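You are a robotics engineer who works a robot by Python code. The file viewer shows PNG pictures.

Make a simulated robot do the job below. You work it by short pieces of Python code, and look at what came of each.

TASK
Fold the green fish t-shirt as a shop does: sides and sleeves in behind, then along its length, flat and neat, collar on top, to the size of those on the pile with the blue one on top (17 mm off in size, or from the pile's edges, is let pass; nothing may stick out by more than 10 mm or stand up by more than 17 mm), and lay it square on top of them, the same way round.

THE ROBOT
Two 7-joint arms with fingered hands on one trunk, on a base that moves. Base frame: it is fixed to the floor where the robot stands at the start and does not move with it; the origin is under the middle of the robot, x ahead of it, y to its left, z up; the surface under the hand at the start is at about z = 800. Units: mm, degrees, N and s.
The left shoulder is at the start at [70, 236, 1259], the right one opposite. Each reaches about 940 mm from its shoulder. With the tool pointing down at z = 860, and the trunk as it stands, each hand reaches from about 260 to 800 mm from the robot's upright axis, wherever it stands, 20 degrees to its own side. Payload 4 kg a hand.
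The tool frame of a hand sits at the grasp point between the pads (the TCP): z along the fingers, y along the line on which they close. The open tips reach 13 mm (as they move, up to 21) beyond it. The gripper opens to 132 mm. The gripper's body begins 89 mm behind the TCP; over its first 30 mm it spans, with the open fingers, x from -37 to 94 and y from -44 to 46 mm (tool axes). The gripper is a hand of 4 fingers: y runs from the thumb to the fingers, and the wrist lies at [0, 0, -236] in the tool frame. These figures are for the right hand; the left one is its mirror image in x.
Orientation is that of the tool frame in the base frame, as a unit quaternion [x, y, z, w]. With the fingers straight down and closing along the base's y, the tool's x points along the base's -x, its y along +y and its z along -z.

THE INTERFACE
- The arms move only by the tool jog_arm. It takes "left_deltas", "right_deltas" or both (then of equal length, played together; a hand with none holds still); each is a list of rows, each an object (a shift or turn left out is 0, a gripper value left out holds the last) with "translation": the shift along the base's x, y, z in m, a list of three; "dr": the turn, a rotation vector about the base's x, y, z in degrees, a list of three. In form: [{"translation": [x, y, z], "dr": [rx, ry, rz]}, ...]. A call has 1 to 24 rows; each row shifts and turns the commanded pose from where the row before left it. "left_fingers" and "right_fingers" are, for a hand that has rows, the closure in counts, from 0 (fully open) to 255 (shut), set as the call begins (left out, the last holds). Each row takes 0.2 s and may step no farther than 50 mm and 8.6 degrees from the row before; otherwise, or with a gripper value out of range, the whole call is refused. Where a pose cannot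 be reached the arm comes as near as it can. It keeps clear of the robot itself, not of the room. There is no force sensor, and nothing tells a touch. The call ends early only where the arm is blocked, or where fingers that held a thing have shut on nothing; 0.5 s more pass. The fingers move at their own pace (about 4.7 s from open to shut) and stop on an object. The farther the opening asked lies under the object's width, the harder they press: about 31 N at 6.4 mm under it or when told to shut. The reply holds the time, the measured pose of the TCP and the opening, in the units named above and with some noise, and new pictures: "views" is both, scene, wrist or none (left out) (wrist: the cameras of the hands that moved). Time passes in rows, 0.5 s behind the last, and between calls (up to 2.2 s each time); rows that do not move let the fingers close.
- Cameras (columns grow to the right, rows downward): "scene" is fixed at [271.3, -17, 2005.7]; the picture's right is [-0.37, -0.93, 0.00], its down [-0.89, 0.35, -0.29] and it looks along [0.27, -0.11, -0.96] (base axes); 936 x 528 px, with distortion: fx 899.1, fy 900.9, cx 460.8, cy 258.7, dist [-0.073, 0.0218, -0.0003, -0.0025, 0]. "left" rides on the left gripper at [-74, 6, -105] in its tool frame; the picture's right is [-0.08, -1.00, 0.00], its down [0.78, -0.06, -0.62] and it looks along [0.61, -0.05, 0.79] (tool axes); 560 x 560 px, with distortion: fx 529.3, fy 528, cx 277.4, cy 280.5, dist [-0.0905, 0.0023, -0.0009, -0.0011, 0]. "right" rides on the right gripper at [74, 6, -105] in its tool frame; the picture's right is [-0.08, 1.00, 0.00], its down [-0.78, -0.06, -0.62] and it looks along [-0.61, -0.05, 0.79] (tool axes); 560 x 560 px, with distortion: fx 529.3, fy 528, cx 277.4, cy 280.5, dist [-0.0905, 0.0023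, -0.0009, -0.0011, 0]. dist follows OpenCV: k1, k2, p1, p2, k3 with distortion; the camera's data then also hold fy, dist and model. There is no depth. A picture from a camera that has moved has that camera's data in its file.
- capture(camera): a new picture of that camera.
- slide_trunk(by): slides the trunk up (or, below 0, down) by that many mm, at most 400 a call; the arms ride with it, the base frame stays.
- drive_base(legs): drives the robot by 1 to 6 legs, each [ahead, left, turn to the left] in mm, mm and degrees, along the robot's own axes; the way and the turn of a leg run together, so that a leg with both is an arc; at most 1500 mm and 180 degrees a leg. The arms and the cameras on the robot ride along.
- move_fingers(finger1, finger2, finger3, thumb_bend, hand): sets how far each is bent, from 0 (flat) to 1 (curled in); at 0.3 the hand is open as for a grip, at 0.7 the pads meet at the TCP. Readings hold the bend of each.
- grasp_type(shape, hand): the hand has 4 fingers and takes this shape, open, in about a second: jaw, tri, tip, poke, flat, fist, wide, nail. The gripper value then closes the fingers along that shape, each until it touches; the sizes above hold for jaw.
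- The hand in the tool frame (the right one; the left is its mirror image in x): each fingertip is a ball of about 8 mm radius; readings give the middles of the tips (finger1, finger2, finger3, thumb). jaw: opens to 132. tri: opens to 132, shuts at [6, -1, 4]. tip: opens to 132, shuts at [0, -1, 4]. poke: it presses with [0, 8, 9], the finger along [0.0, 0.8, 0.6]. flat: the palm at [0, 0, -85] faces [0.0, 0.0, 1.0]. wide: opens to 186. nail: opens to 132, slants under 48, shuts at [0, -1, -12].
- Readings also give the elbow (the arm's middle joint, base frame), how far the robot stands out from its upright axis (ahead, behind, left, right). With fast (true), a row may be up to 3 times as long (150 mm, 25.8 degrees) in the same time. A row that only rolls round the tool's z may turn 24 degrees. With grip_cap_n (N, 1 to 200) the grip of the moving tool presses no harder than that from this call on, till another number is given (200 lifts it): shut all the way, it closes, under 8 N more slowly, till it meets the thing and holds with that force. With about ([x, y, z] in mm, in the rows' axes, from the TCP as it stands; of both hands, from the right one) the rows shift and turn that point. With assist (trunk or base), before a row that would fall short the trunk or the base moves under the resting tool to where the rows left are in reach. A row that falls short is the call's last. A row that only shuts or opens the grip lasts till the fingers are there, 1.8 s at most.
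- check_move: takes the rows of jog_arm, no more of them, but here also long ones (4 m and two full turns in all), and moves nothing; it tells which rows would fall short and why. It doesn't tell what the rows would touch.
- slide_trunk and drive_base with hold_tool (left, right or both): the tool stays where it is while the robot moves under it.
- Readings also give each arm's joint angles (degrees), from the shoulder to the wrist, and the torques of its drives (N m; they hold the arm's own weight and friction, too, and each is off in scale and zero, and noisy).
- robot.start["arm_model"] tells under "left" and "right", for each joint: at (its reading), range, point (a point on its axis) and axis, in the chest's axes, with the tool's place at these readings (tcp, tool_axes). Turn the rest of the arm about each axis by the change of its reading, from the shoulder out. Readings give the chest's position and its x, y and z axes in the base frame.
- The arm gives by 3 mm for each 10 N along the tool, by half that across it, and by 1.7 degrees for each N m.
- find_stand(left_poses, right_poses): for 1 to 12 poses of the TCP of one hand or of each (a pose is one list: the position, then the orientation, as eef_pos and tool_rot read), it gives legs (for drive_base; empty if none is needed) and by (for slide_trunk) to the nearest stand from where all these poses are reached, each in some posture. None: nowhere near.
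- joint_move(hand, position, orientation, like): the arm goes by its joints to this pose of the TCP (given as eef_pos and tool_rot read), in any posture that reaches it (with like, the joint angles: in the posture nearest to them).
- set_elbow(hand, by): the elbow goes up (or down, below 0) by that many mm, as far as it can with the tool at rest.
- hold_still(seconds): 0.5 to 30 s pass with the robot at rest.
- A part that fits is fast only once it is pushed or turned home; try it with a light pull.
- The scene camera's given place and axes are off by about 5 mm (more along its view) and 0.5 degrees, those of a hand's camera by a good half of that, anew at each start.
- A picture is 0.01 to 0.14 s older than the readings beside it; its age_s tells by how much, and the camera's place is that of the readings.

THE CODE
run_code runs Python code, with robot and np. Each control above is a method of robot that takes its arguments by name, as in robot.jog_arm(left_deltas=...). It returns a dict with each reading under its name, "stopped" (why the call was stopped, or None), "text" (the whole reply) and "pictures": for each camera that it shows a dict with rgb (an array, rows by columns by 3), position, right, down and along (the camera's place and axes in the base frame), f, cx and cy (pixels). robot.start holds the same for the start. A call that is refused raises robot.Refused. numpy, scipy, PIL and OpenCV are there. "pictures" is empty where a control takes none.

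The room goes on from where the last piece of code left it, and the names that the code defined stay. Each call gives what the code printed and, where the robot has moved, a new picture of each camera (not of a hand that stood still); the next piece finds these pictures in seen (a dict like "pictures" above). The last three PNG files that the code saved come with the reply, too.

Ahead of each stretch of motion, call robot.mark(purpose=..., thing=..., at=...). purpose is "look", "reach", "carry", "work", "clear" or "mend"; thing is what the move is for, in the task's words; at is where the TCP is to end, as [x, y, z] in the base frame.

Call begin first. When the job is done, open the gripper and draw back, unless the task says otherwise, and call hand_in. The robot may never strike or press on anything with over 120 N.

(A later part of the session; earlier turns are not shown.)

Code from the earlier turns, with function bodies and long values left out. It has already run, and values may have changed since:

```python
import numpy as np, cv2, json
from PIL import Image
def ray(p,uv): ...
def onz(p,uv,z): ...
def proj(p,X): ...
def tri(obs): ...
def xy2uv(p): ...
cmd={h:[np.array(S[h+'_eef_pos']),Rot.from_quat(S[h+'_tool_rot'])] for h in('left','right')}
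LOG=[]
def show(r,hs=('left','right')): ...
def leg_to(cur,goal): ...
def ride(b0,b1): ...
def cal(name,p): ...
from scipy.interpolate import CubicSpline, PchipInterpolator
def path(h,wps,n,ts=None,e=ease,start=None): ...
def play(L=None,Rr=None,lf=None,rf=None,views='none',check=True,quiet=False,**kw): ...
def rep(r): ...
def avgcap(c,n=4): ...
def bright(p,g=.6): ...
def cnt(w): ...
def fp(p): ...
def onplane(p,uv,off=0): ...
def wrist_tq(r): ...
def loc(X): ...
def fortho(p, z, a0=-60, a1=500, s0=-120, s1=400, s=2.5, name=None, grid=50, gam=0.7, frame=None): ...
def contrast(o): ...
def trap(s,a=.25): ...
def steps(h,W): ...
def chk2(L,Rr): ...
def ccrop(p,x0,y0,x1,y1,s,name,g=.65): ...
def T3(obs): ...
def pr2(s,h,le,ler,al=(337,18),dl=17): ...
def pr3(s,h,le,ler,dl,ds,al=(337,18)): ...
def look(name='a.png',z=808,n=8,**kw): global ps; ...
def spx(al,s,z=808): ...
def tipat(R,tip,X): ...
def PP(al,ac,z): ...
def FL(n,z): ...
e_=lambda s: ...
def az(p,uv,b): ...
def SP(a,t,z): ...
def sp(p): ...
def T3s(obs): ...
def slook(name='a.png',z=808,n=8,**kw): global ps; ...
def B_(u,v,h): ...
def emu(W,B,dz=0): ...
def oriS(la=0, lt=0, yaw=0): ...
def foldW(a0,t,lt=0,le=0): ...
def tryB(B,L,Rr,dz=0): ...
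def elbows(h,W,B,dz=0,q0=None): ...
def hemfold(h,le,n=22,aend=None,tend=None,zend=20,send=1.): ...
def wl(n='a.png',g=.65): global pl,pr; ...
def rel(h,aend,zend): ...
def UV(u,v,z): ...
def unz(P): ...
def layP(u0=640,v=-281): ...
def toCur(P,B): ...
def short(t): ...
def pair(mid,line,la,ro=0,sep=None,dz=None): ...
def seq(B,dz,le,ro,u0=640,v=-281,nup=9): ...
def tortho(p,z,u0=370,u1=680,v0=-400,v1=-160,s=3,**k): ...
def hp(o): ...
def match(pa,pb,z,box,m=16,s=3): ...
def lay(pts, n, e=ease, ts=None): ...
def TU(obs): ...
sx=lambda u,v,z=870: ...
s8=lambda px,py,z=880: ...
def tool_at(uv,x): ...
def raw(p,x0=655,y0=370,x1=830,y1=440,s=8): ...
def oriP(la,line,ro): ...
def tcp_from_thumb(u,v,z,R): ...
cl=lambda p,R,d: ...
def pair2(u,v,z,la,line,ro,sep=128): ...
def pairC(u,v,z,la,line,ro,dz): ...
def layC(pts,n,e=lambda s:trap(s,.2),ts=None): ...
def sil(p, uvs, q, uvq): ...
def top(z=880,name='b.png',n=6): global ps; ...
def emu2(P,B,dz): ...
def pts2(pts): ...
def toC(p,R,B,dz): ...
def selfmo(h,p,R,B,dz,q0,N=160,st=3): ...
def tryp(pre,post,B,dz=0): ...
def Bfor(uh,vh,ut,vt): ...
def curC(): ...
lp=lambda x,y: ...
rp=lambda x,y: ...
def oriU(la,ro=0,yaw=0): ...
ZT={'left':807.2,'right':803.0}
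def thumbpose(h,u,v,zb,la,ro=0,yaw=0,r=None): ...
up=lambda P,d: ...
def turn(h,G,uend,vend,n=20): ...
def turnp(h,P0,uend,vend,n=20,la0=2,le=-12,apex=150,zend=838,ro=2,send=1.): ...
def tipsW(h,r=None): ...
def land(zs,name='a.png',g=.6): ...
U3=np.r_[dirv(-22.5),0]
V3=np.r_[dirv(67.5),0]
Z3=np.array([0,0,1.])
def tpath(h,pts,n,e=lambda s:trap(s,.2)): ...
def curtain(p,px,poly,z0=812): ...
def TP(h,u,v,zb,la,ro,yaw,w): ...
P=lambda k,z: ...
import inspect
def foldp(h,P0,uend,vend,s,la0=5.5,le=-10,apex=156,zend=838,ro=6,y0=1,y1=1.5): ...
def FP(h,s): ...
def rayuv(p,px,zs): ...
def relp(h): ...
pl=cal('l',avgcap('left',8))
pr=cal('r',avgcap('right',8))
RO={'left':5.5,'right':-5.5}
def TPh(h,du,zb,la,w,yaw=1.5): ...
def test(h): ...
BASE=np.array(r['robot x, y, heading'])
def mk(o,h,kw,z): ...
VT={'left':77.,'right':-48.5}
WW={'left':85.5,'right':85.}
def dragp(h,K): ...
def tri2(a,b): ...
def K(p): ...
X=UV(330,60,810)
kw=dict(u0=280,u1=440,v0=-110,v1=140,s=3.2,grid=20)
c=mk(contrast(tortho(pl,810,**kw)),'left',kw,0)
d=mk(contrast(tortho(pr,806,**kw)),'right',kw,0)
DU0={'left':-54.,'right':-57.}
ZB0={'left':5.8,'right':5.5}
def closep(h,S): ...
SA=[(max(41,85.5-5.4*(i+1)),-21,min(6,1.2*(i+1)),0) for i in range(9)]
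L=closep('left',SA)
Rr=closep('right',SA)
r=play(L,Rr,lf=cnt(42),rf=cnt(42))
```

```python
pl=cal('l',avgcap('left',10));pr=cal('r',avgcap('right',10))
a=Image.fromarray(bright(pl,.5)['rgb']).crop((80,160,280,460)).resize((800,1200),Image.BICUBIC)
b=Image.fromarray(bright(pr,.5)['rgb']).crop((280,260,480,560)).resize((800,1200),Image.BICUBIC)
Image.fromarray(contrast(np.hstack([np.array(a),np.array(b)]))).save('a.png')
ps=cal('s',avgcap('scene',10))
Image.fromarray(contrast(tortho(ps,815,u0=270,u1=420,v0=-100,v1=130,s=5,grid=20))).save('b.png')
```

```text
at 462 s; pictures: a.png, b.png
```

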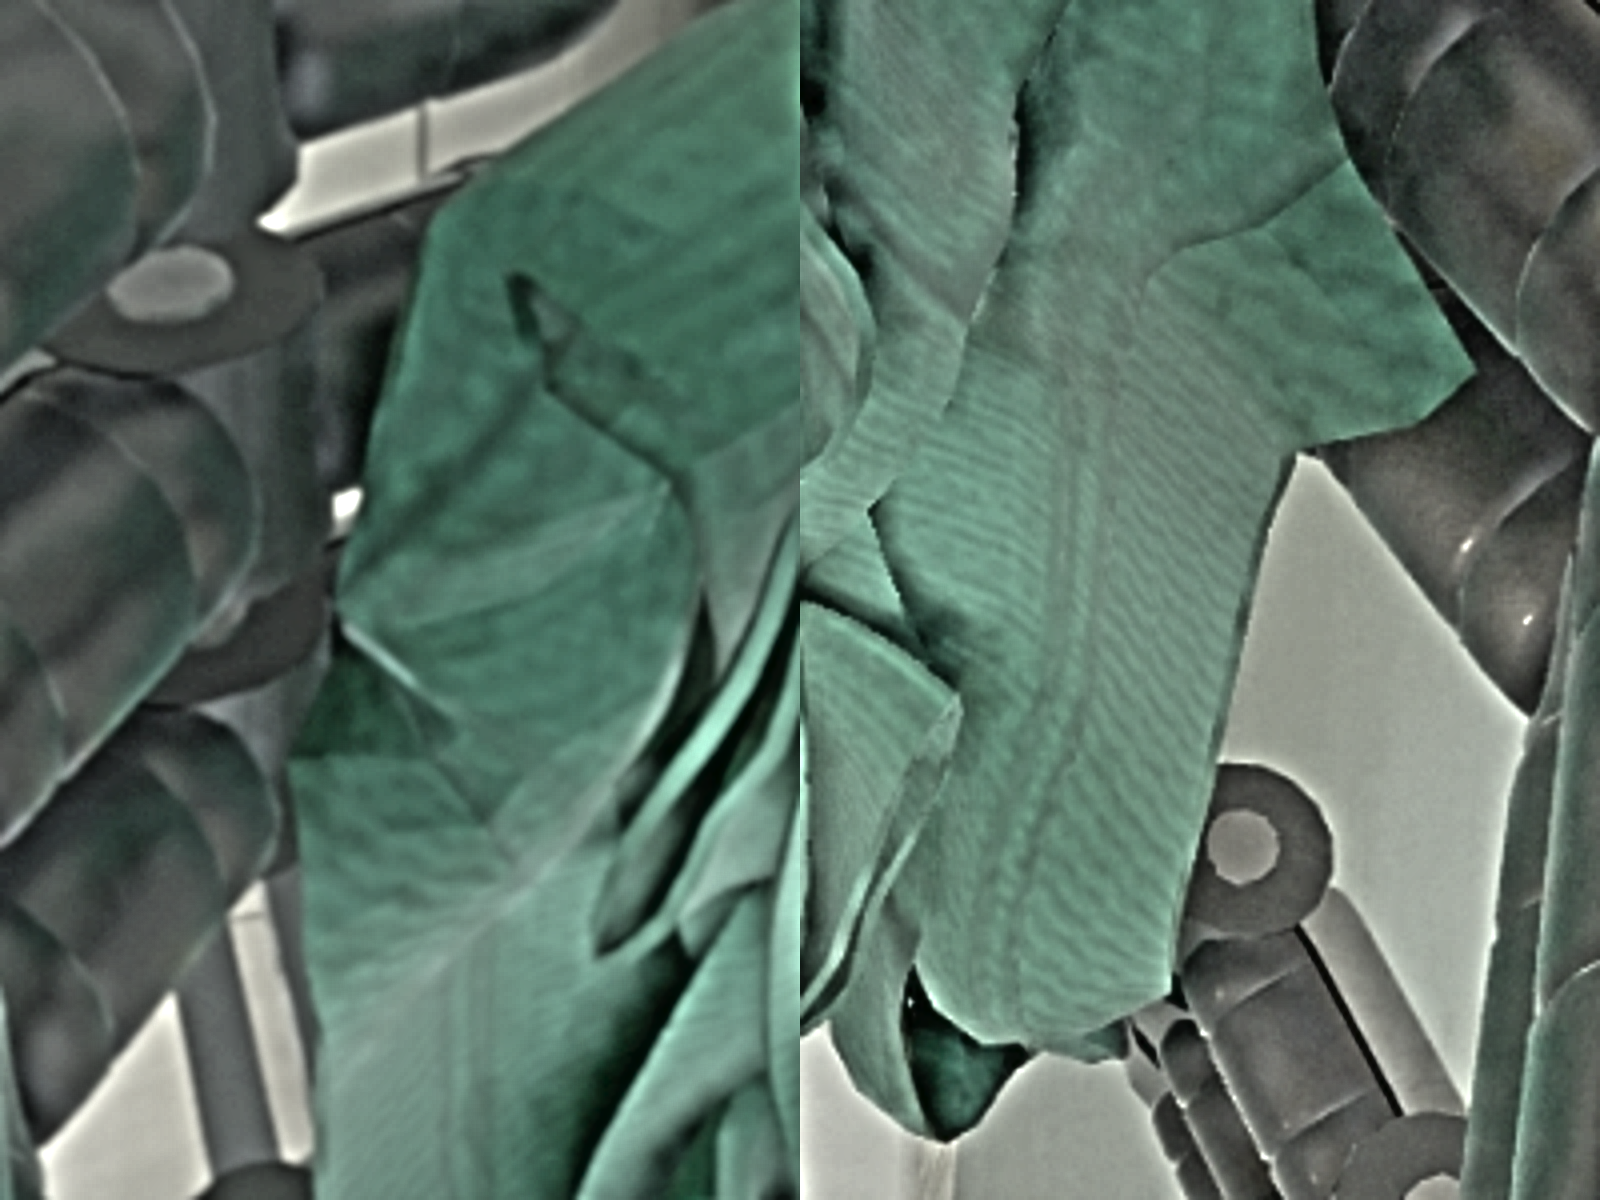

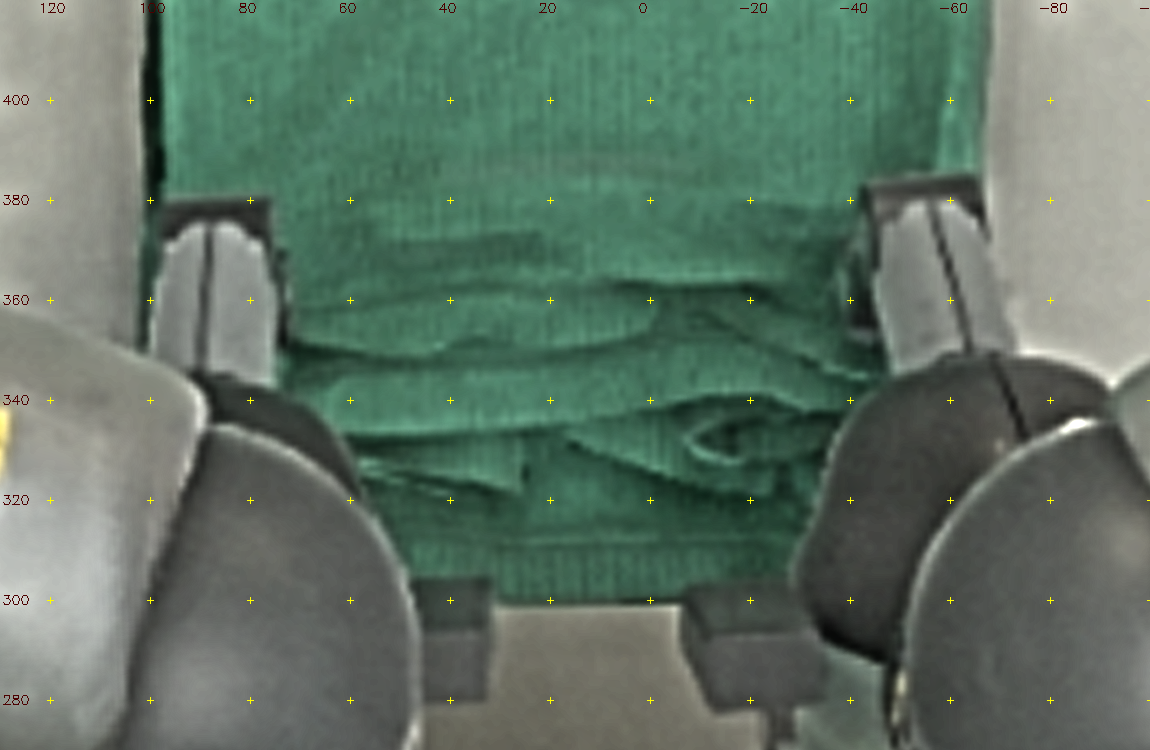

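```python
def thumbp(h,u,zb,la,w): return TP(h,u,VT[h],zb,la,RO[h],1.5,w)
A=[(359.5,6,-18),(359,6,-13),(358.5,6,-8),(358.5,6,-6)]
L=[thumbp('left',u+.5,zb,la,36) for u,zb,la in A];Rr=[thumbp('right',u,zb-.3,la,35.5) for u,zb,la in A]
print(steps('left',L),steps('right',Rr),L[0][0]-cmd['left'][0],Rr[0][0]-cmd['right'][0])
r=play(L,Rr,check=False,quiet=True)
A=[(6.2,-5),(6.5,-4),(6.8,-3),(7,-3),(7.2,-3),(7.4,-3),(7.5,-3),(7.5,-3)]
L=[thumbp('left',359,zb,la,36) for zb,la in A];Rr=[thumbp('right',358.5,zb-.3,la,35.5) for zb,la in A]
r=play(L,Rr,lf=255,rf=255,check=False,grip_cap_n=14);rep(r)
wl('a.png')
for h in cmd:
    T=tipsW(h);print(h,[ (xy2uv(t).round(1),round(t[2]-8-ZT[h],1)) for t in T],r[h+'_fingertips'])
```

```text
(3, 5.0) (3, 5.0) [-1.04510486  0.5713971   2.52506176] [-1.03234997  0.57947085  2.60120181]
t 466.8 stopped None base [-31.7, 19.4, -22.8] chest [-26.7, 16.0, 1287.8]
  left [333.5, -56.3, 824.7] dcmd [-1.8 -0.2 -0.5] [-0.1  0.1  0. ] w 11.5 q [88.7, 23.9, -120.8, 122.2, -57.7, -20.8, 5.7] elbow uv [365. 354.] 1264.9
  right [285.9, -171.2, 821.8] dcmd [-0.8  1.5  1. ] [-0.3  0.  -0.3] w 9.0 q [87.5, 19.8, -119.0, 119.5, -59.4, -19.9, 2.0] elbow uv [ 368. -326.] 1257.9
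 l cmd 825.2 dz -0.5 tipz 2.5 w 11.5 tq [17.32  0.48  6.75  2.49  0.14] | r cmd 820.8 dz 1.0 tipz 3.3 w 9.0 tq [13.33  1.45  7.24  0.07  0.43] |
left [(array([324.7,  98. ]), 4.2), (array([319.8,  75. ]), 4.7), (array([325.4,  51.9]), 9.2), (array([343.,  77.]), 9.4)] [[-23.0, 4.1, 2.8], [-0.3, 10.1, 4.3], [23.3, 5.4, 2.4], [-0.8, -13.4, 0.7]]
right [(array([327. , -71.6]), 6.1), (array([319.9, -48.8]), 5.4), (array([325. , -25.9]), 9.5), (array([344. , -48.6]), 8.7)] [[23.0, 3.9, 2.5], [0.0, 10.0, 4.9], [-22.9, 3.7, 3.1], [0.7, -14.2, 2.8]]
at 467 s; pictures: scene, right, left, a.png
```

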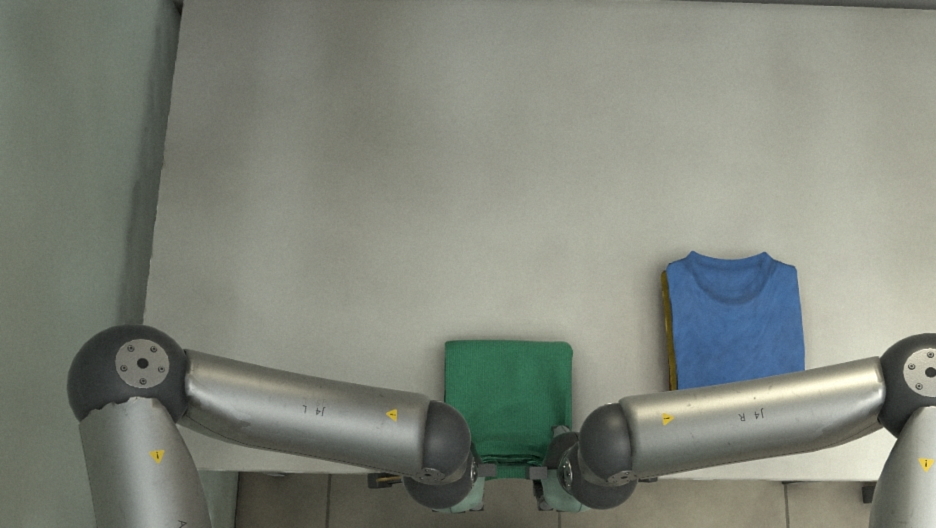

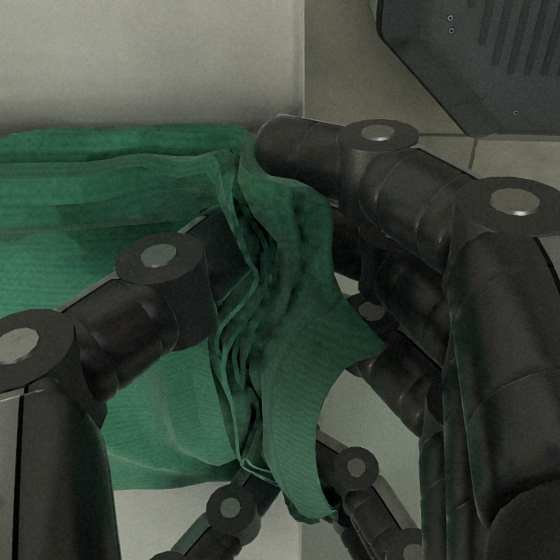

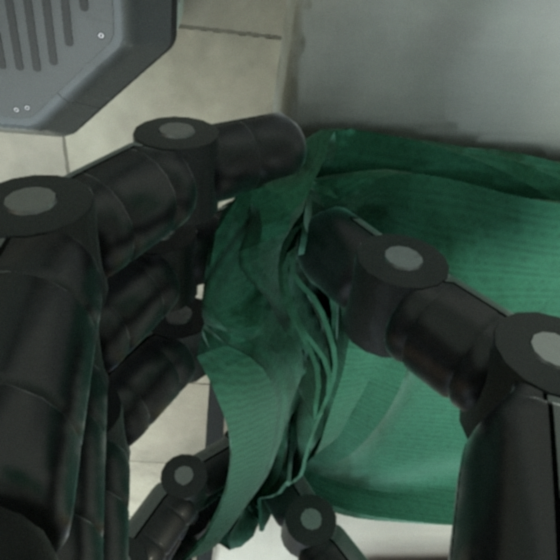

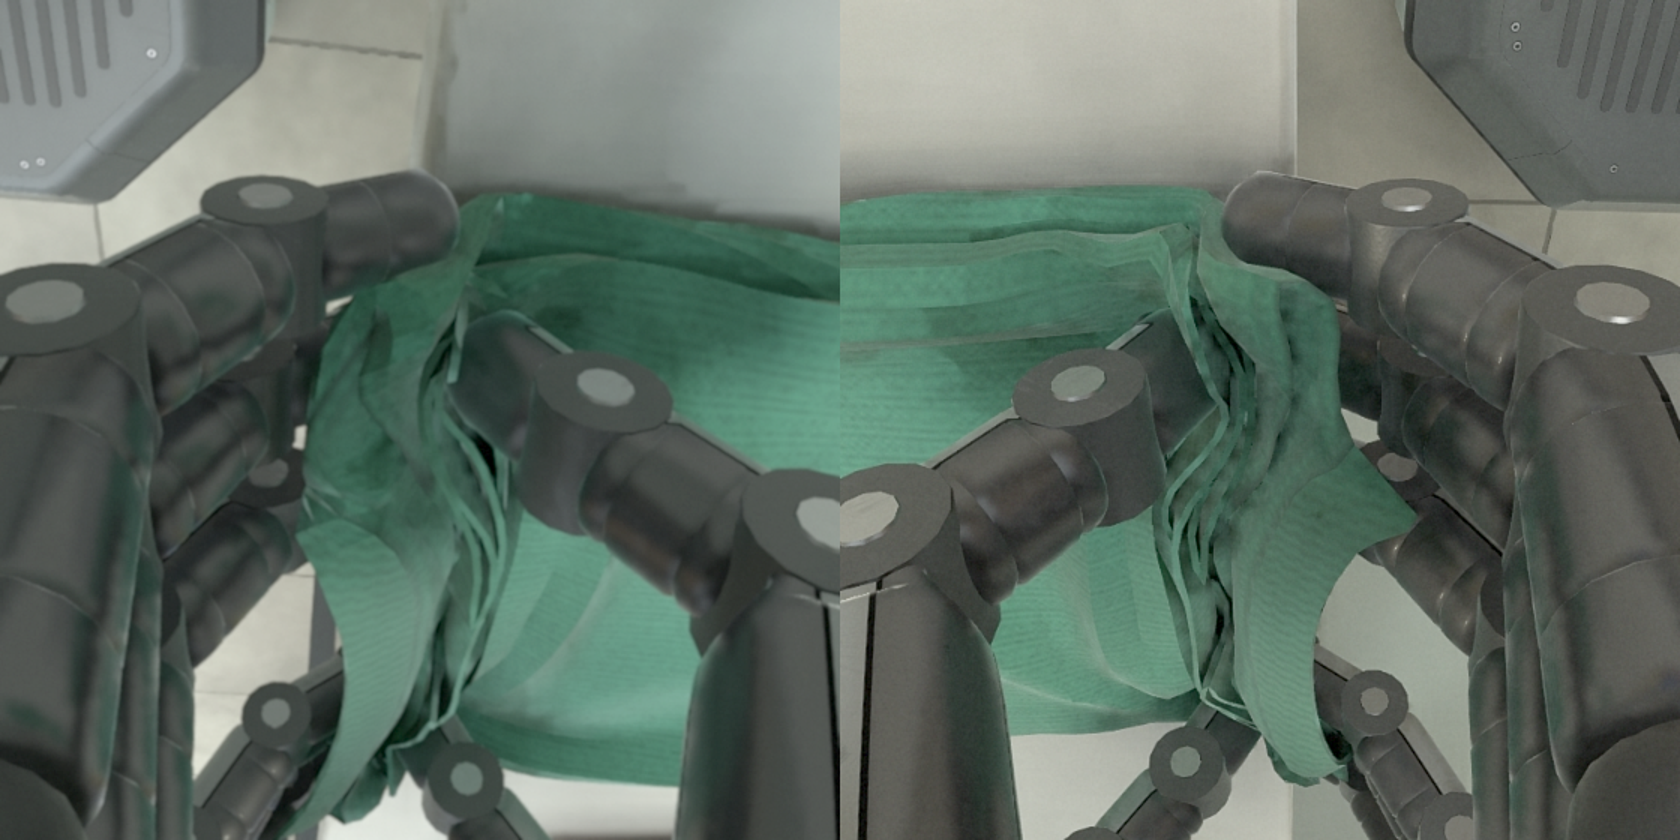

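```python
G0={h:[cmd[h][0].copy(),cmd[h][1]] for h in cmd}
def liftp(h,n=20):
    p,R=G0[h];sg=1 if h=='left' else -1
    return path(h,[(p+U3*8+Z3*50,oriU(-2,RO[h],1.5)),(p+U3*22+Z3*150,oriU(1,RO[h],1.5)),(p+U3*20+Z3*255,oriU(3,RO[h],1.5))],n,e=lambda s:trap(s,.25))
L=liftp('left');Rr=liftp('right')
print(steps('left',L),steps('right',Rr))
robot.mark(purpose='carry',thing='green fish t-shirt',at=[float(x) for x in UV(570,-220,895)])
r=play(L,Rr)
wl('a.png')
```

```text
(17, 0.6) (17, 0.6)
t 471.9 stopped None base [-31.7, 19.5, -22.8] chest [-26.6, 15.9, 1288.5]
  left [352.4, -63.8, 1080.2] dcmd [-1.3 -0.   0. ] [ 0.1  0.3 -0.1] w 3.5 q [120.7, 30.2, -103.7, 128.1, -69.0, 24.0, 13.2] elbow uv [312. 386.] 1444.0
  right [303.8, -179.5, 1076.1] dcmd [-1.4  0.9  0.3] [-0.3  0.  -0.3] w 6.1 q [118.0, 26.7, -101.2, 126.0, -70.2, 23.0, 9.0] elbow uv [ 322. -361.] 1435.9
at 475 s; pictures: scene, right, left, a.png
```

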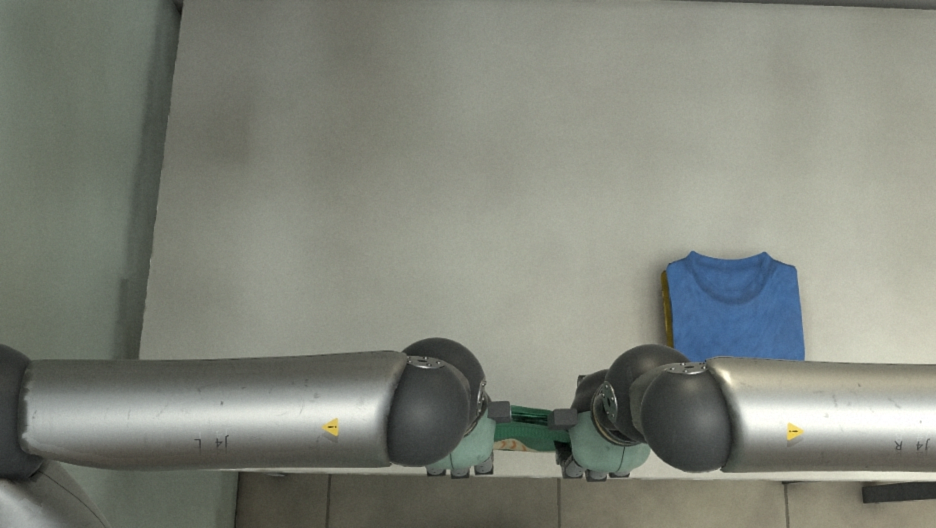

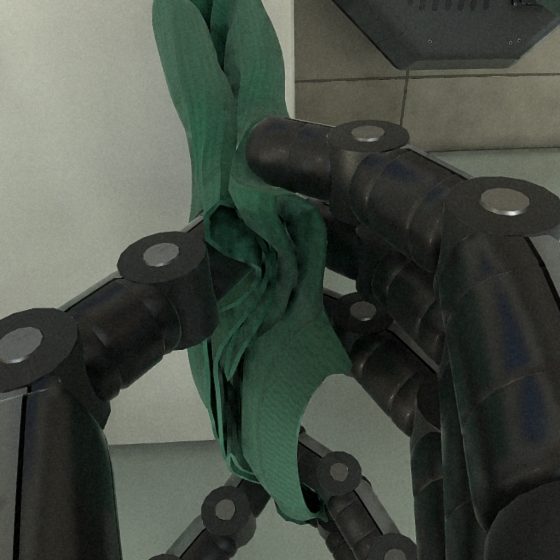

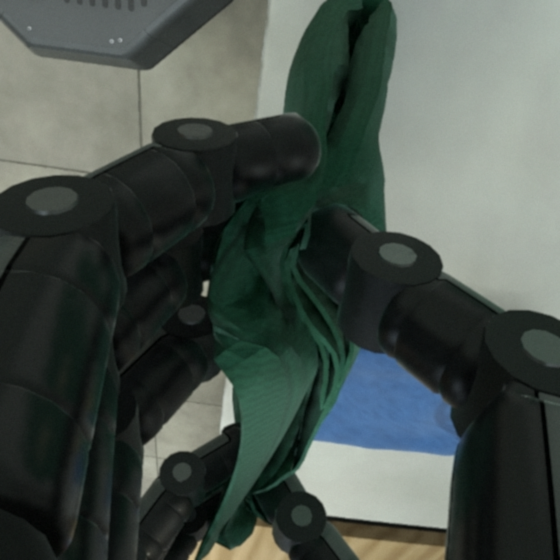

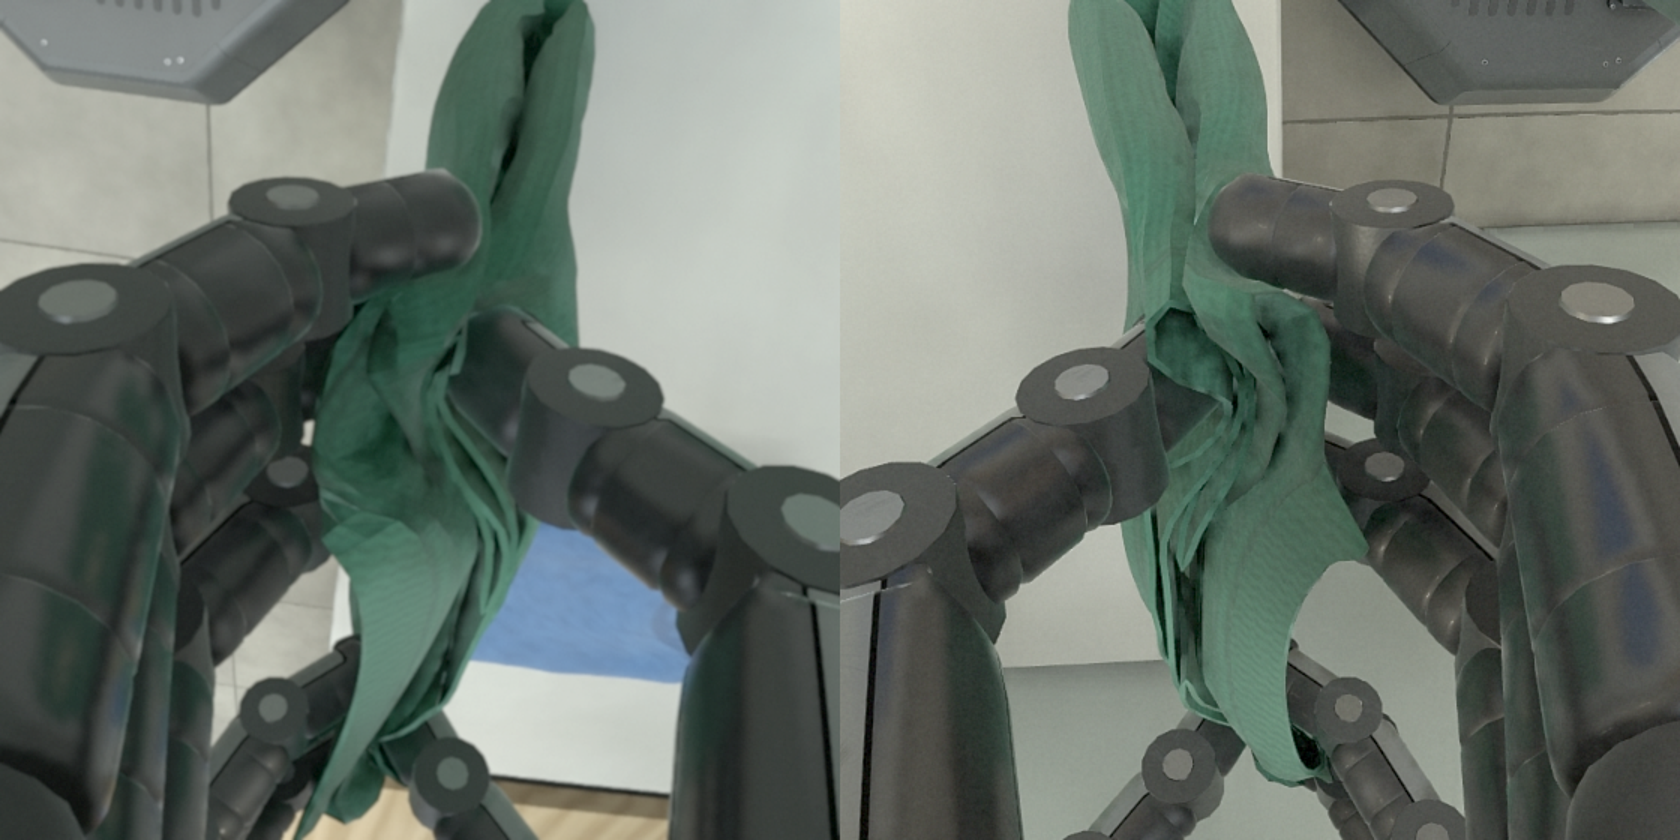

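```python
for h in cmd:
    T=tipsW(h);print(h,[ (xy2uv(t).round(1),round(t[2],1)) for t in T],LOG[-1][h+'_fingertips'])
GB=B_(55,-291.5,0.0)
def tst(h):
    v=-282.5+(62.7 if h=='left' else -62.7);dz=0 if h=='left' else -4
    return [(UV(u,v,z+dz),oriU(la,RO[h],1.5)) for u,z,la in[(430,1075,3),(398,1045,4),(450,1030,10),(530,960,20),(580,885,28),(610,890,26),(650,895,16),(640,960,5)]]
print(short(chk2(emu(tst('left'),GB),emu(tst('right'),GB))))
for h in cmd:
    for e in elbows(h,tst(h),GB): print('   ',h,e)
print(leg_to(BASE,GB))
```

```text
left [(array([348.2,  98.9]), 1074.5), (array([340.4,  74.9]), 1074.9), (array([348.,  52.]), 1078.3), (array([363. ,  76.6]), 1077.0)] [[-23.5, 0.4, 3.6], [0.0, 9.3, 5.9], [23.5, 3.0, 4.3], [-0.3, -13.2, 2.4]]
right [(array([348.8, -71.8]), 1071.2), (array([339.2, -49.1]), 1070.8), (array([345.1, -27. ]), 1075.5), (array([361.8, -49. ]), 1073.3)] [[22.6, 1.3, 2.9], [-0.4, 9.8, 5.9], [-22.6, 3.2, 2.9], [0.2, -12.6, 2.1]]
every row is in reach
    left ([384.0, 91.0], 1442, 0, [127.0, 29.0, -106.0, 129.0, -66.0, 28.0, 15.0])
    left ([393.0, 90.0], 1429, 0, [124.0, 29.0, -106.0, 134.0, -63.0, 24.0, 21.0])
    left ([409.0, 78.0], 1413, 0, [120.0, 27.0, -112.0, 120.0, -64.0, 29.0, 8.0])
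    left ([451.0, 20.0], 1358, 0, [109.0, 16.0, -120.0, 91.0, -66.0, 39.0, -13.0])
    left ([472.0, -67.0], 1286, 0, [98.0, 1.0, -132.0, 59.0, -69.0, 54.0, -31.0])
    left ([471.0, -92.0], 1281, 0, [97.0, -3.0, -137.0, 50.0, -69.0, 59.0, -35.0])
    left ([472.0, -72.0], 1286, 0, [98.0, 1.0, -129.0, 52.0, -69.0, 45.0, -35.0])
    left ([459.0, 2.0], 1344, 0, [107.0, 14.0, -118.0, 77.0, -67.0, 28.0, -22.0])
    right ([392.0, -657.0], 1439, 0, [125.0, 28.0, -105.0, 127.0, -66.0, 28.0, 10.0])
    right ([400.0, -655.0], 1427, 0, [123.0, 27.0, -106.0, 133.0, -63.0, 24.0, 16.0])
    right ([415.0, -644.0], 1410, 0, [119.0, 25.0, -111.0, 119.0, -63.0, 29.0, 3.0])
    right ([454.0, -588.0], 1353, 0, [108.0, 15.0, -120.0, 90.0, -65.0, 39.0, -18.0])
    right ([472.0, -499.0], 1280, 0, [97.0, -0.0, -132.0, 57.0, -68.0, 55.0, -37.0])
    right ([470.0, -473.0], 1276, 0, [96.0, -5.0, -138.0, 48.0, -67.0, 61.0, -40.0])
    right ([471.0, -491.0], 1281, 0, [97.0, -1.0, -130.0, 49.0, -68.0, 47.0, -40.0])
    right ([461.0, -568.0], 1340, 0, [106.0, 12.0, -117.0, 76.0, -67.0, 28.0, -28.0])
[92.61993707999885, -297.1051974098976, 0.3000000000000007]
at 477 s; pictures: scene
```

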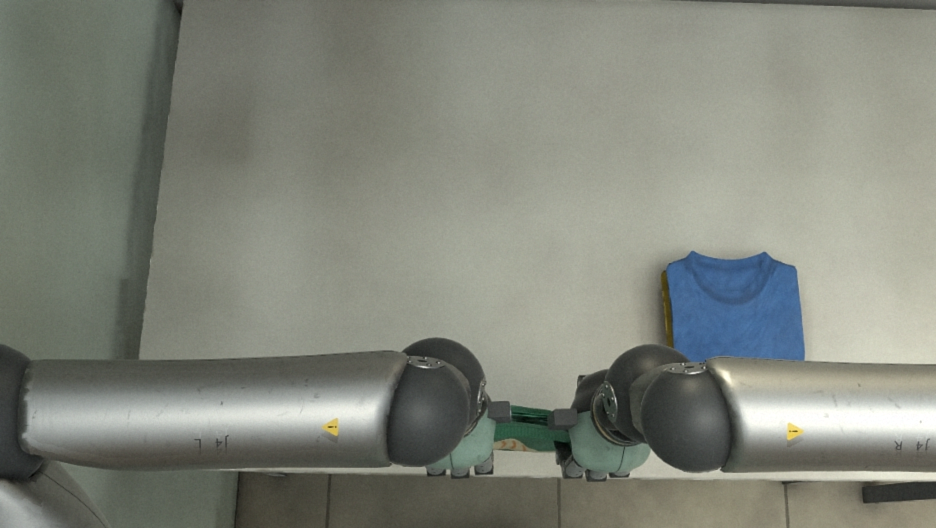

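```python
wl('a.png')
def onv(p,px,v):
    d=ray(p,px);o=np.array(p['position']);t=(v-xy2uv(o)[1])/(d@V3);X=o+t*d;return np.r_[xy2uv(X),X[2]].round()
print(np.r_[xy2uv(pl['position']),pl['position'][2]],np.r_[xy2uv(pr['position']),pr['position'][2]])
for v in(92,98,104): print(v,[onv(pl,lp(*x),v) for x in[(540,0),(590,20),(440,90),(490,5)]])
for v in(-62,-68,-74): print(v,[onv(pr,rp(*x),v) for x in[(1160,0),(1070,20),(1240,20)]])
r=robot.hold_still(seconds=0.5) if False else None
```

```text
[ 345.79039013  154.51112435 1176.46090719] [ 354.10098337 -132.51278872 1177.47035374]
92 [array([375.,  92., 916.]), array([389.,  92., 930.]), array([ 348.,   92., 1005.]), array([360.,  92., 931.])]
98 [array([372.,  98., 941.]), array([385.,  98., 953.]), array([ 348.,   98., 1021.]), array([358.,  98., 955.])]
104 [array([370., 104., 966.]), array([381., 104., 977.]), array([ 348.,  104., 1038.]), array([357., 104., 978.])]
-62 [array([372., -62., 907.]), array([399., -62., 923.]), array([348., -62., 934.])]
-68 [array([370., -68., 930.]), array([395., -68., 944.]), array([348., -68., 954.])]
-74 [array([369., -74., 953.]), array([391., -74., 966.]), array([349., -74., 975.])]
at 477 s; pictures: a.png
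```

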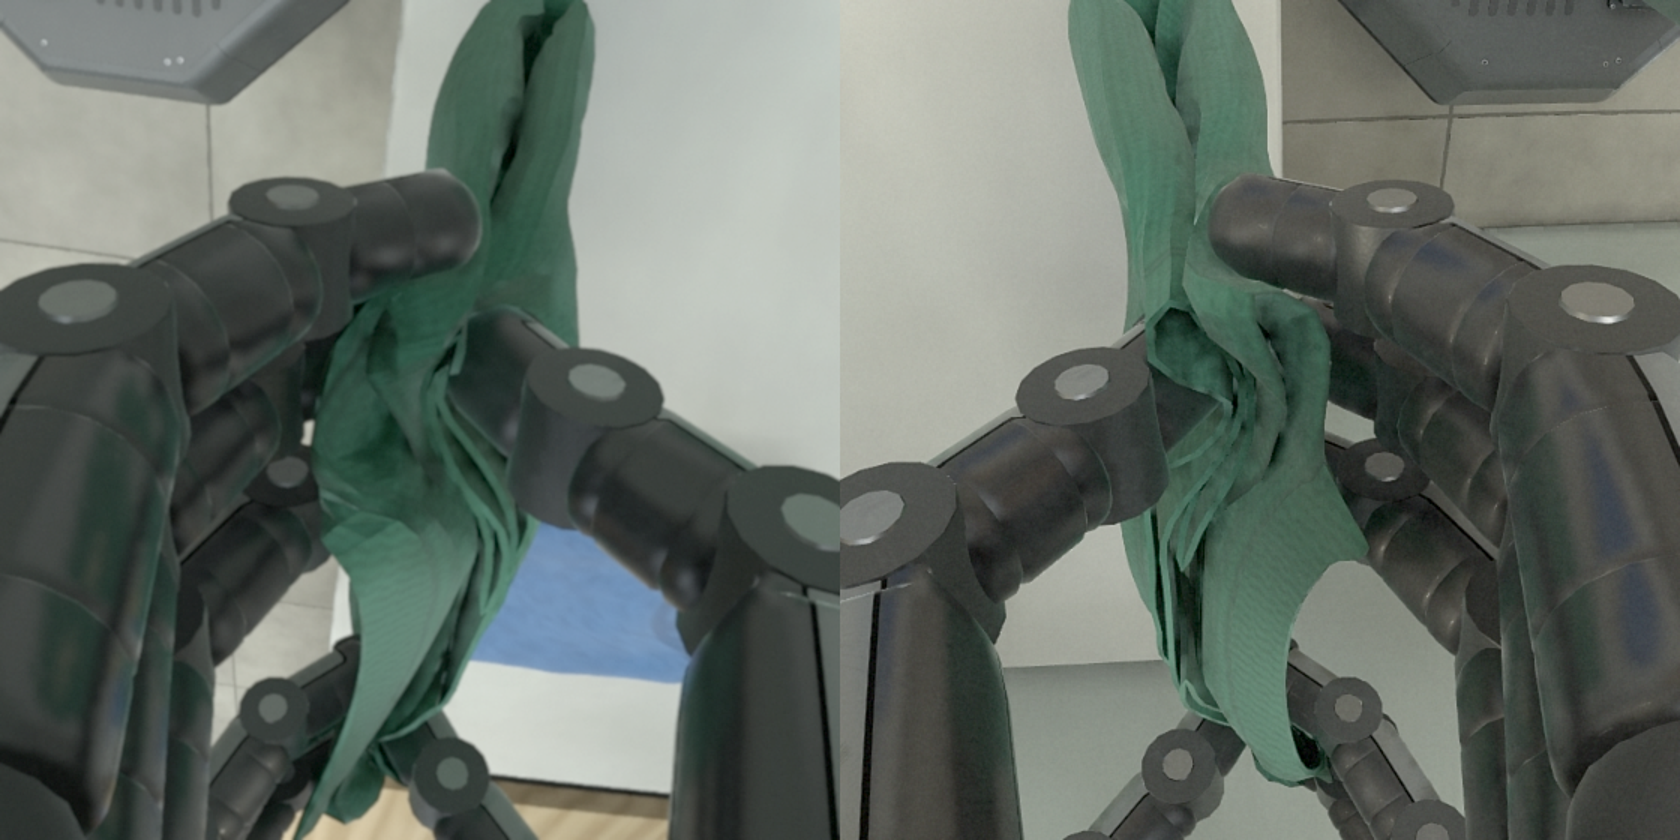

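```python
GB=B_(42,-291.5,0.0)
b0=BASE.copy()
r=robot.drive_base(legs=[leg_to(BASE,GB)])
BASE=np.array(r['robot x, y, heading']);ride(b0,BASE);show(r);print(xy2uv(BASE[:2]),BASE[2]+22.5)
wl('a.png')
top(880,'b.png')
```

```text
t 478.9 stopped None base [-70.6, -285.6, -22.7] chest [-66.8, -282.9, 1288.5]
  left [311.7, -362.6, 1080.7] dcmd [-3.4  5.6  0.5] [ 0.1  0.2 -0.1] w 3.5 q [120.8, 30.2, -103.6, 128.2, -69.0, 24.0, 13.4] elbow uv [389.  92.] 1443.8
  right [263.7, -477.3, 1076.8] dcmd [-3.1  7.6  1. ] [-0.4  0.1 -0.2] w 5.4 q [118.0, 26.6, -101.2, 126.0, -70.2, 23.0, 9.1] elbow uv [ 401. -654.] 1436.0
[  44.06849329 -290.87744481] -0.1999999999999993
at 480 s; pictures: scene, right, left, a.png, b.png
```

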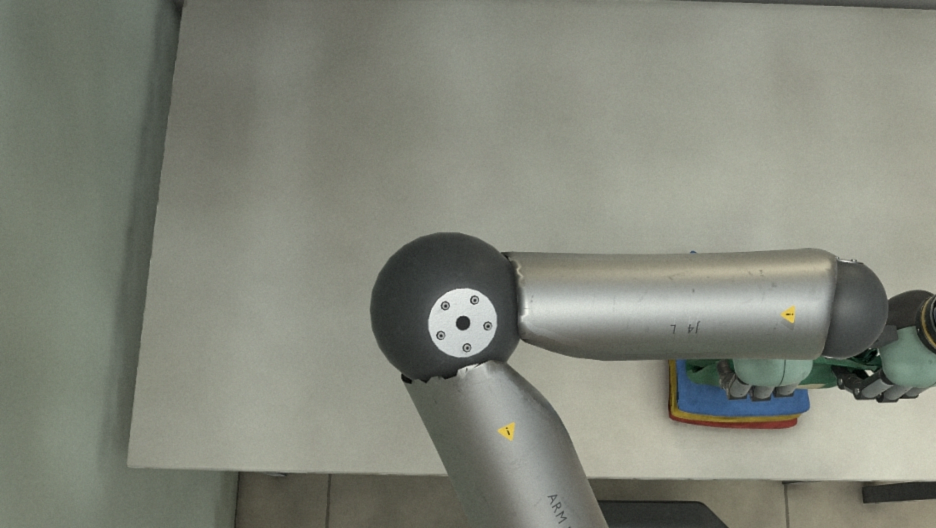

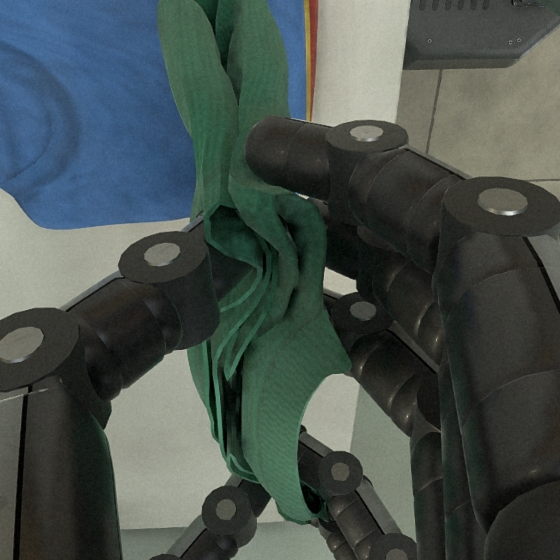

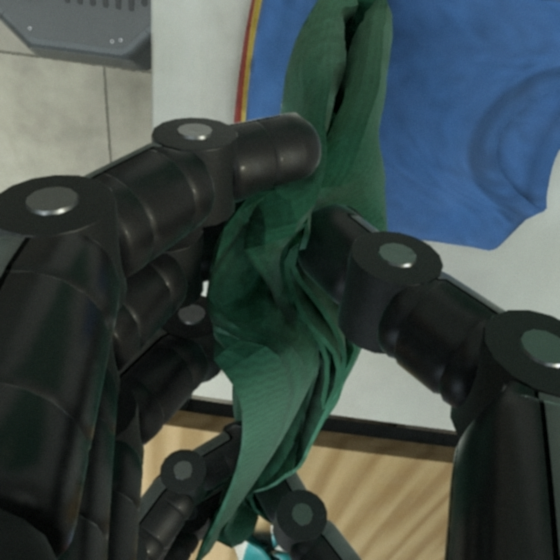

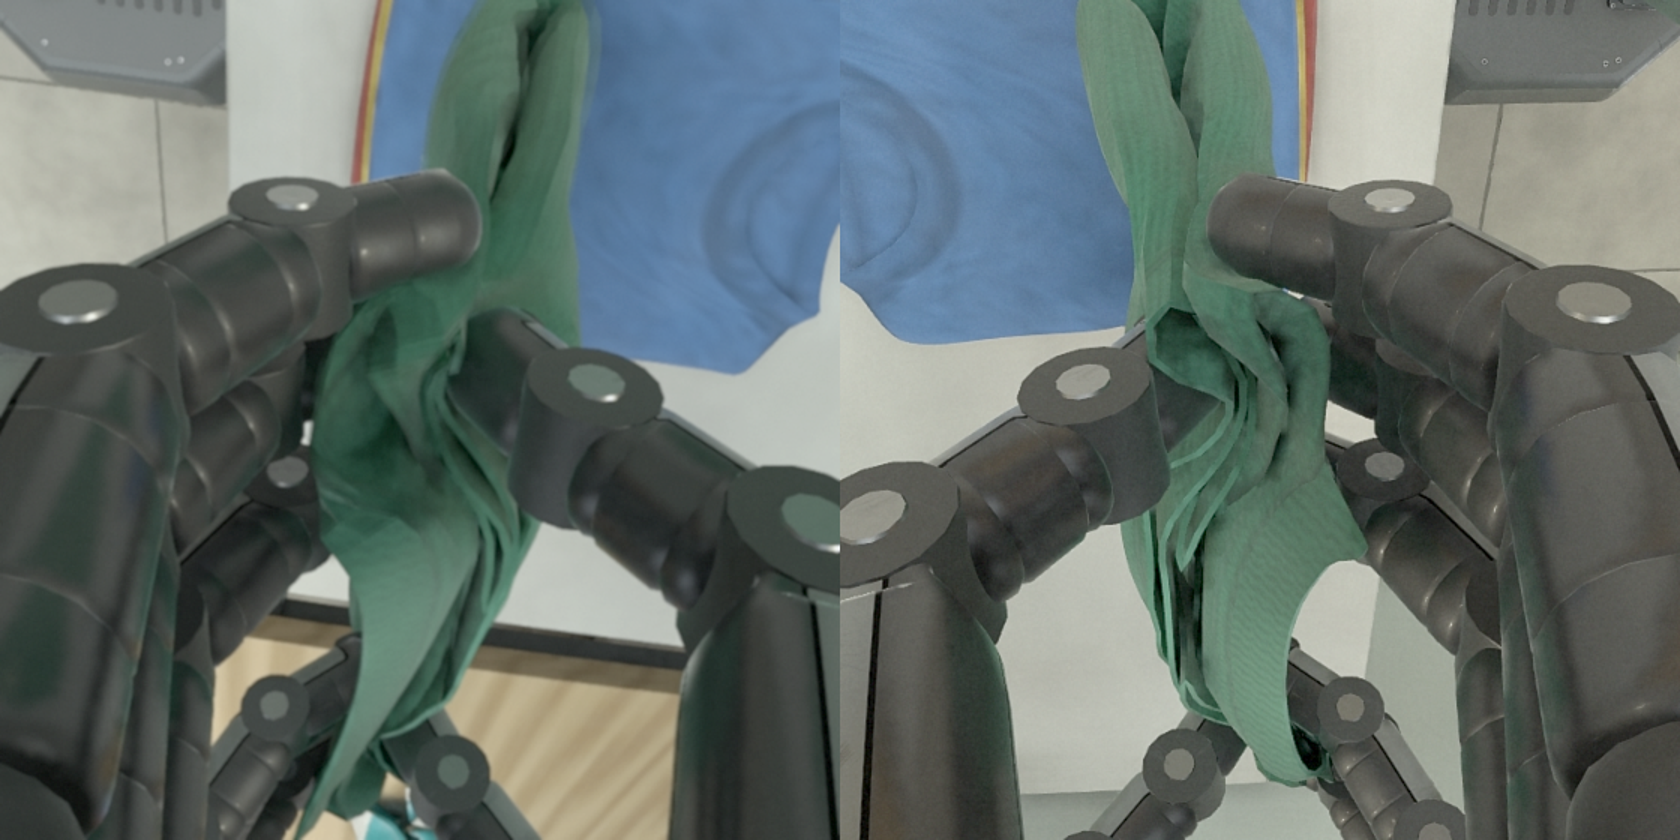

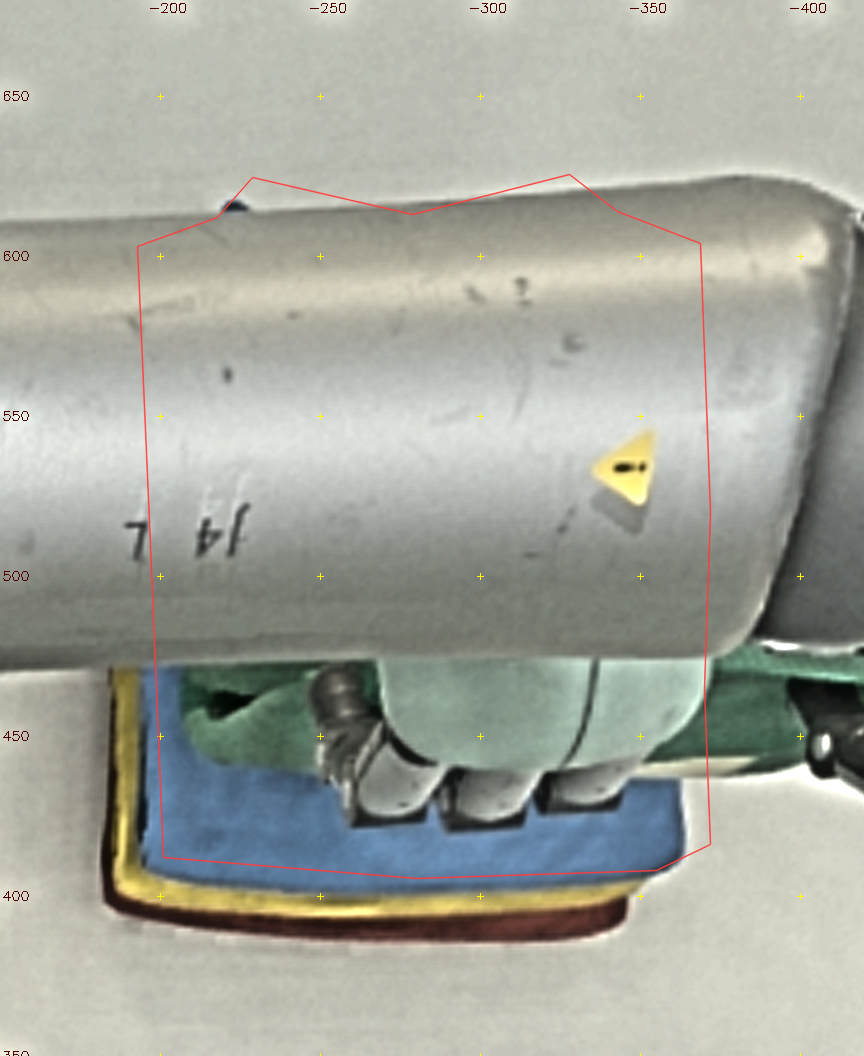

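```python
rr=robot.capture(camera='left');print(rr['text'][:900])
pl=cal('l',avgcap('left',6));pr=cal('r',avgcap('right',6));ps=cal('s',avgcap('scene',6))
PL_=np.array([(603,-193),(612,-218),(624.5,-229),(613,-279),(625.5,-328),(614,-343),(604,-369),(520,-372),(465,-370),(416,-372),(408,-355),(405.5,-280),(412,-201),(510,-197)])
def pv(p,z,s=2.4,u0=310,u1=670,v0=-420,v1=-150):
    o=contrast(tortho(p,z,u0=u0,u1=u1,v0=v0,v1=v1,s=s,grid=20))
    cv2.polylines(o,[np.c_[(v1-PL_[:,1])*s,(u1-PL_[:,0])*s].astype(np.int32)],True,(255,60,60),1,cv2.LINE_AA)
    return o
Image.fromarray(np.hstack([pv(pl,863),pv(pr,858),pv(ps,858)])).save('a.png')
```

```text
taken
at 480 s; pictures: a.png
```

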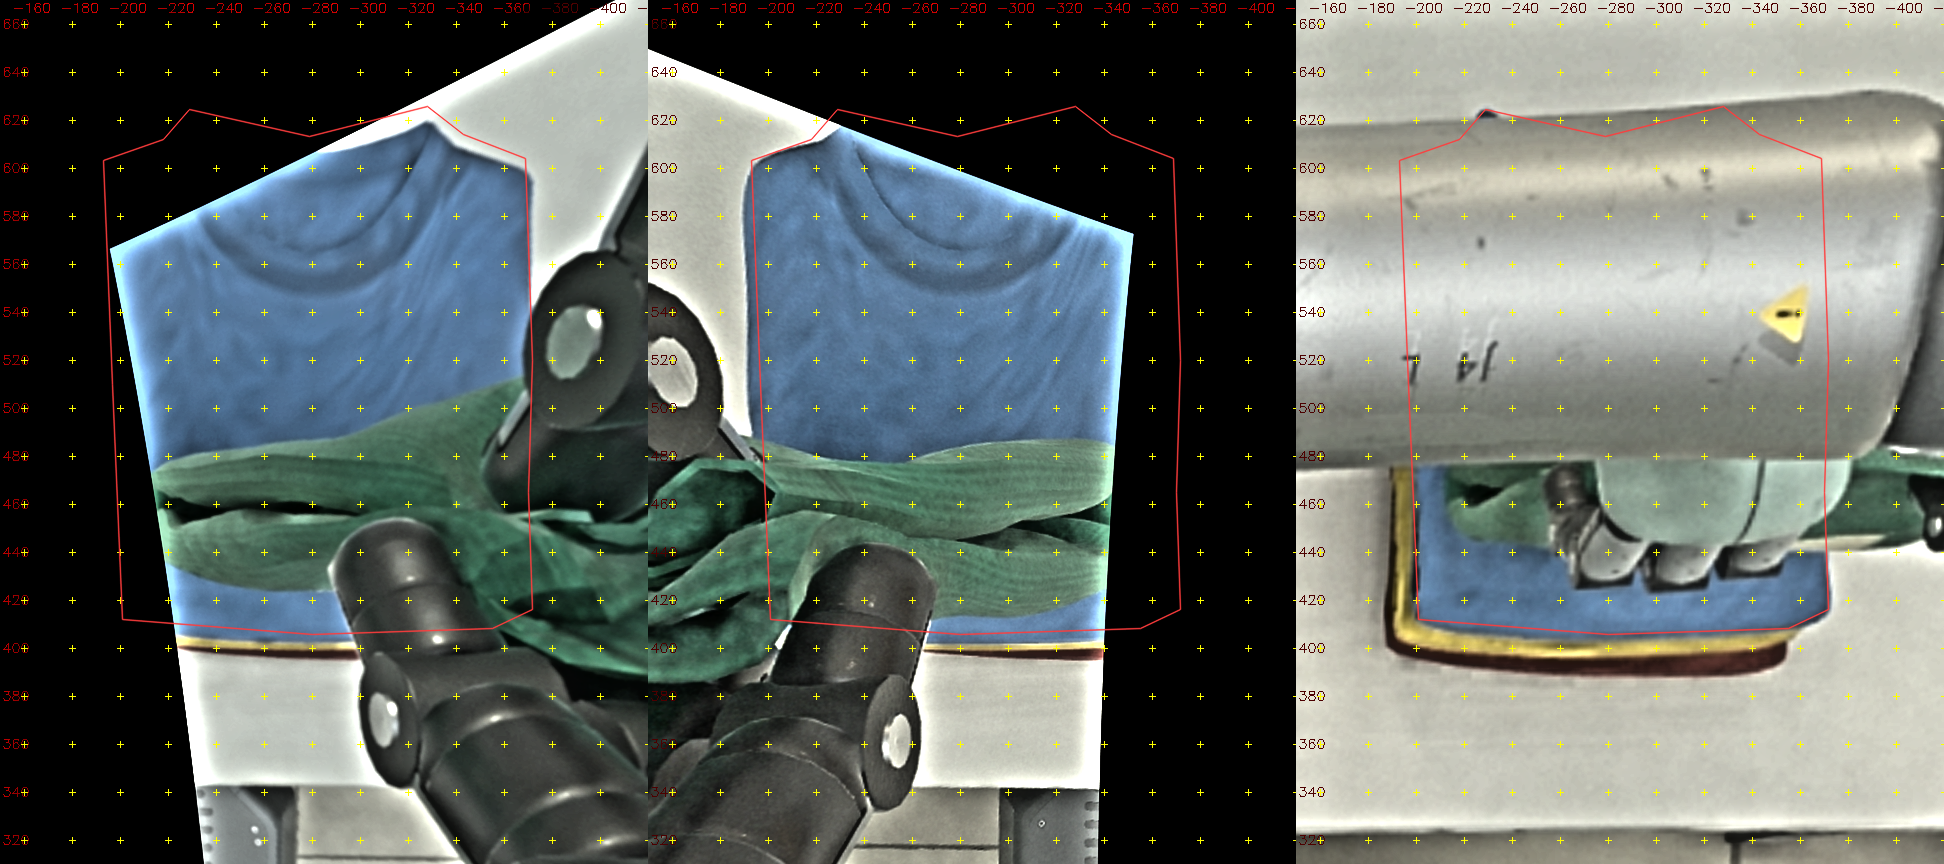

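```python
def tcpcam(h):
    p=robot.capture(camera=h)['pictures'][h];off=[-74,6,-105] if h=='left' else [74,6,-105]
    return np.array(p['position'])-cmd[h][1].apply(off)
for h in cmd:
    t=np.mean([tcpcam(h) for i in range(3)],0);print(h,(t-cmd[h][0]).round(1),xy2uv(t).round(1),xy2uv(cmd[h][0]).round(1),cmd[h][0][2])
```

```text
left [-1.9  1.9  1.8] [ 429.5 -218.6] [ 432.  -219.6] 1080.193567198677
right [-3.1  4.1  1.8] [ 427.5 -343.3] [ 432.  -345.9] 1075.7856481461286
at 480 s; pictures: none, as the robot has not moved
```

```python
for h,d in(('left',(-1,1.5)),('right',(-2,2))): cmd[h][0]=cmd[h][0]+U3*d[0]+V3*d[1]
SEP=126.
def pr2(u,vc,z,la,line=0.,sep=None,dzr=-4.3):
    sep=sep or SEP;o=[]
    for h,sg in(('left',1),('right',-1)):
        a=np.radians(line)
        o.append((UV(u-sg*sep/2*np.sin(a),vc+sg*sep/2*np.cos(a),z+(0 if sg>0 else dzr)),oriU(la,RO[h],1.5+line)))
    return o
def lay2(pts,n,e=lambda s:trap(s,.25),ts=None):
    A=np.array(pts,float)
    if ts is None:
        d=np.r_[0,np.cumsum(np.linalg.norm(np.diff(A[:,:3],axis=0),axis=1)+1e-3)];ts=d/d[-1]
    f=PchipInterpolator(ts,A);P=[pr2(*x) for x in f(e(np.arange(1,n+1)/n))]
    return [p[0] for p in P],[p[1] for p in P]
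print([ (a[0]-cmd[h][0]).round(1) for a,h in zip(pr2(430.5,-281,1080.2,3),cmd)])
L,Rr=lay2([(430.5,-281,1080.2,3,0),(405,-281.5,1073,9,0),(386,-282,1058,14,0)],10)
print(steps('left',L),steps('right',Rr))
r=play(L,Rr)
wl('a.png');ps=cal('s',avgcap('scene',6))
Image.fromarray(np.hstack([pv(pl,868,u1=560),pv(pr,863,u1=560),pv(ps,863,u1=560)])).save('b.png')
```

```text
[array([-0.4,  0.3,  0. ]), array([ 0.4, -0.3,  0.1])]
(7, 1.5) (7, 1.5)
t 481.8 stopped None base [-70.7, -286.0, -22.7] chest [-67.2, -286.3, 1288.6]
  left [269.4, -349.4, 1058.3] dcmd [-3.4  0.6  0.3] [ 0.   0.1 -0.1] w 3.5 q [115.8, 30.3, -103.7, 128.6, -67.6, 29.6, 14.6] elbow uv [402.  93.] 1419.0
  right [222.3, -464.5, 1054.6] dcmd [-2.3  2.   0.9] [-0.4 -0.   0. ] w 5.1 q [113.0, 27.0, -101.3, 126.3, -68.9, 28.7, 9.9] elbow uv [ 412. -657.] 1410.0
at 482 s; pictures: scene, right, left, a.png, b.png
```

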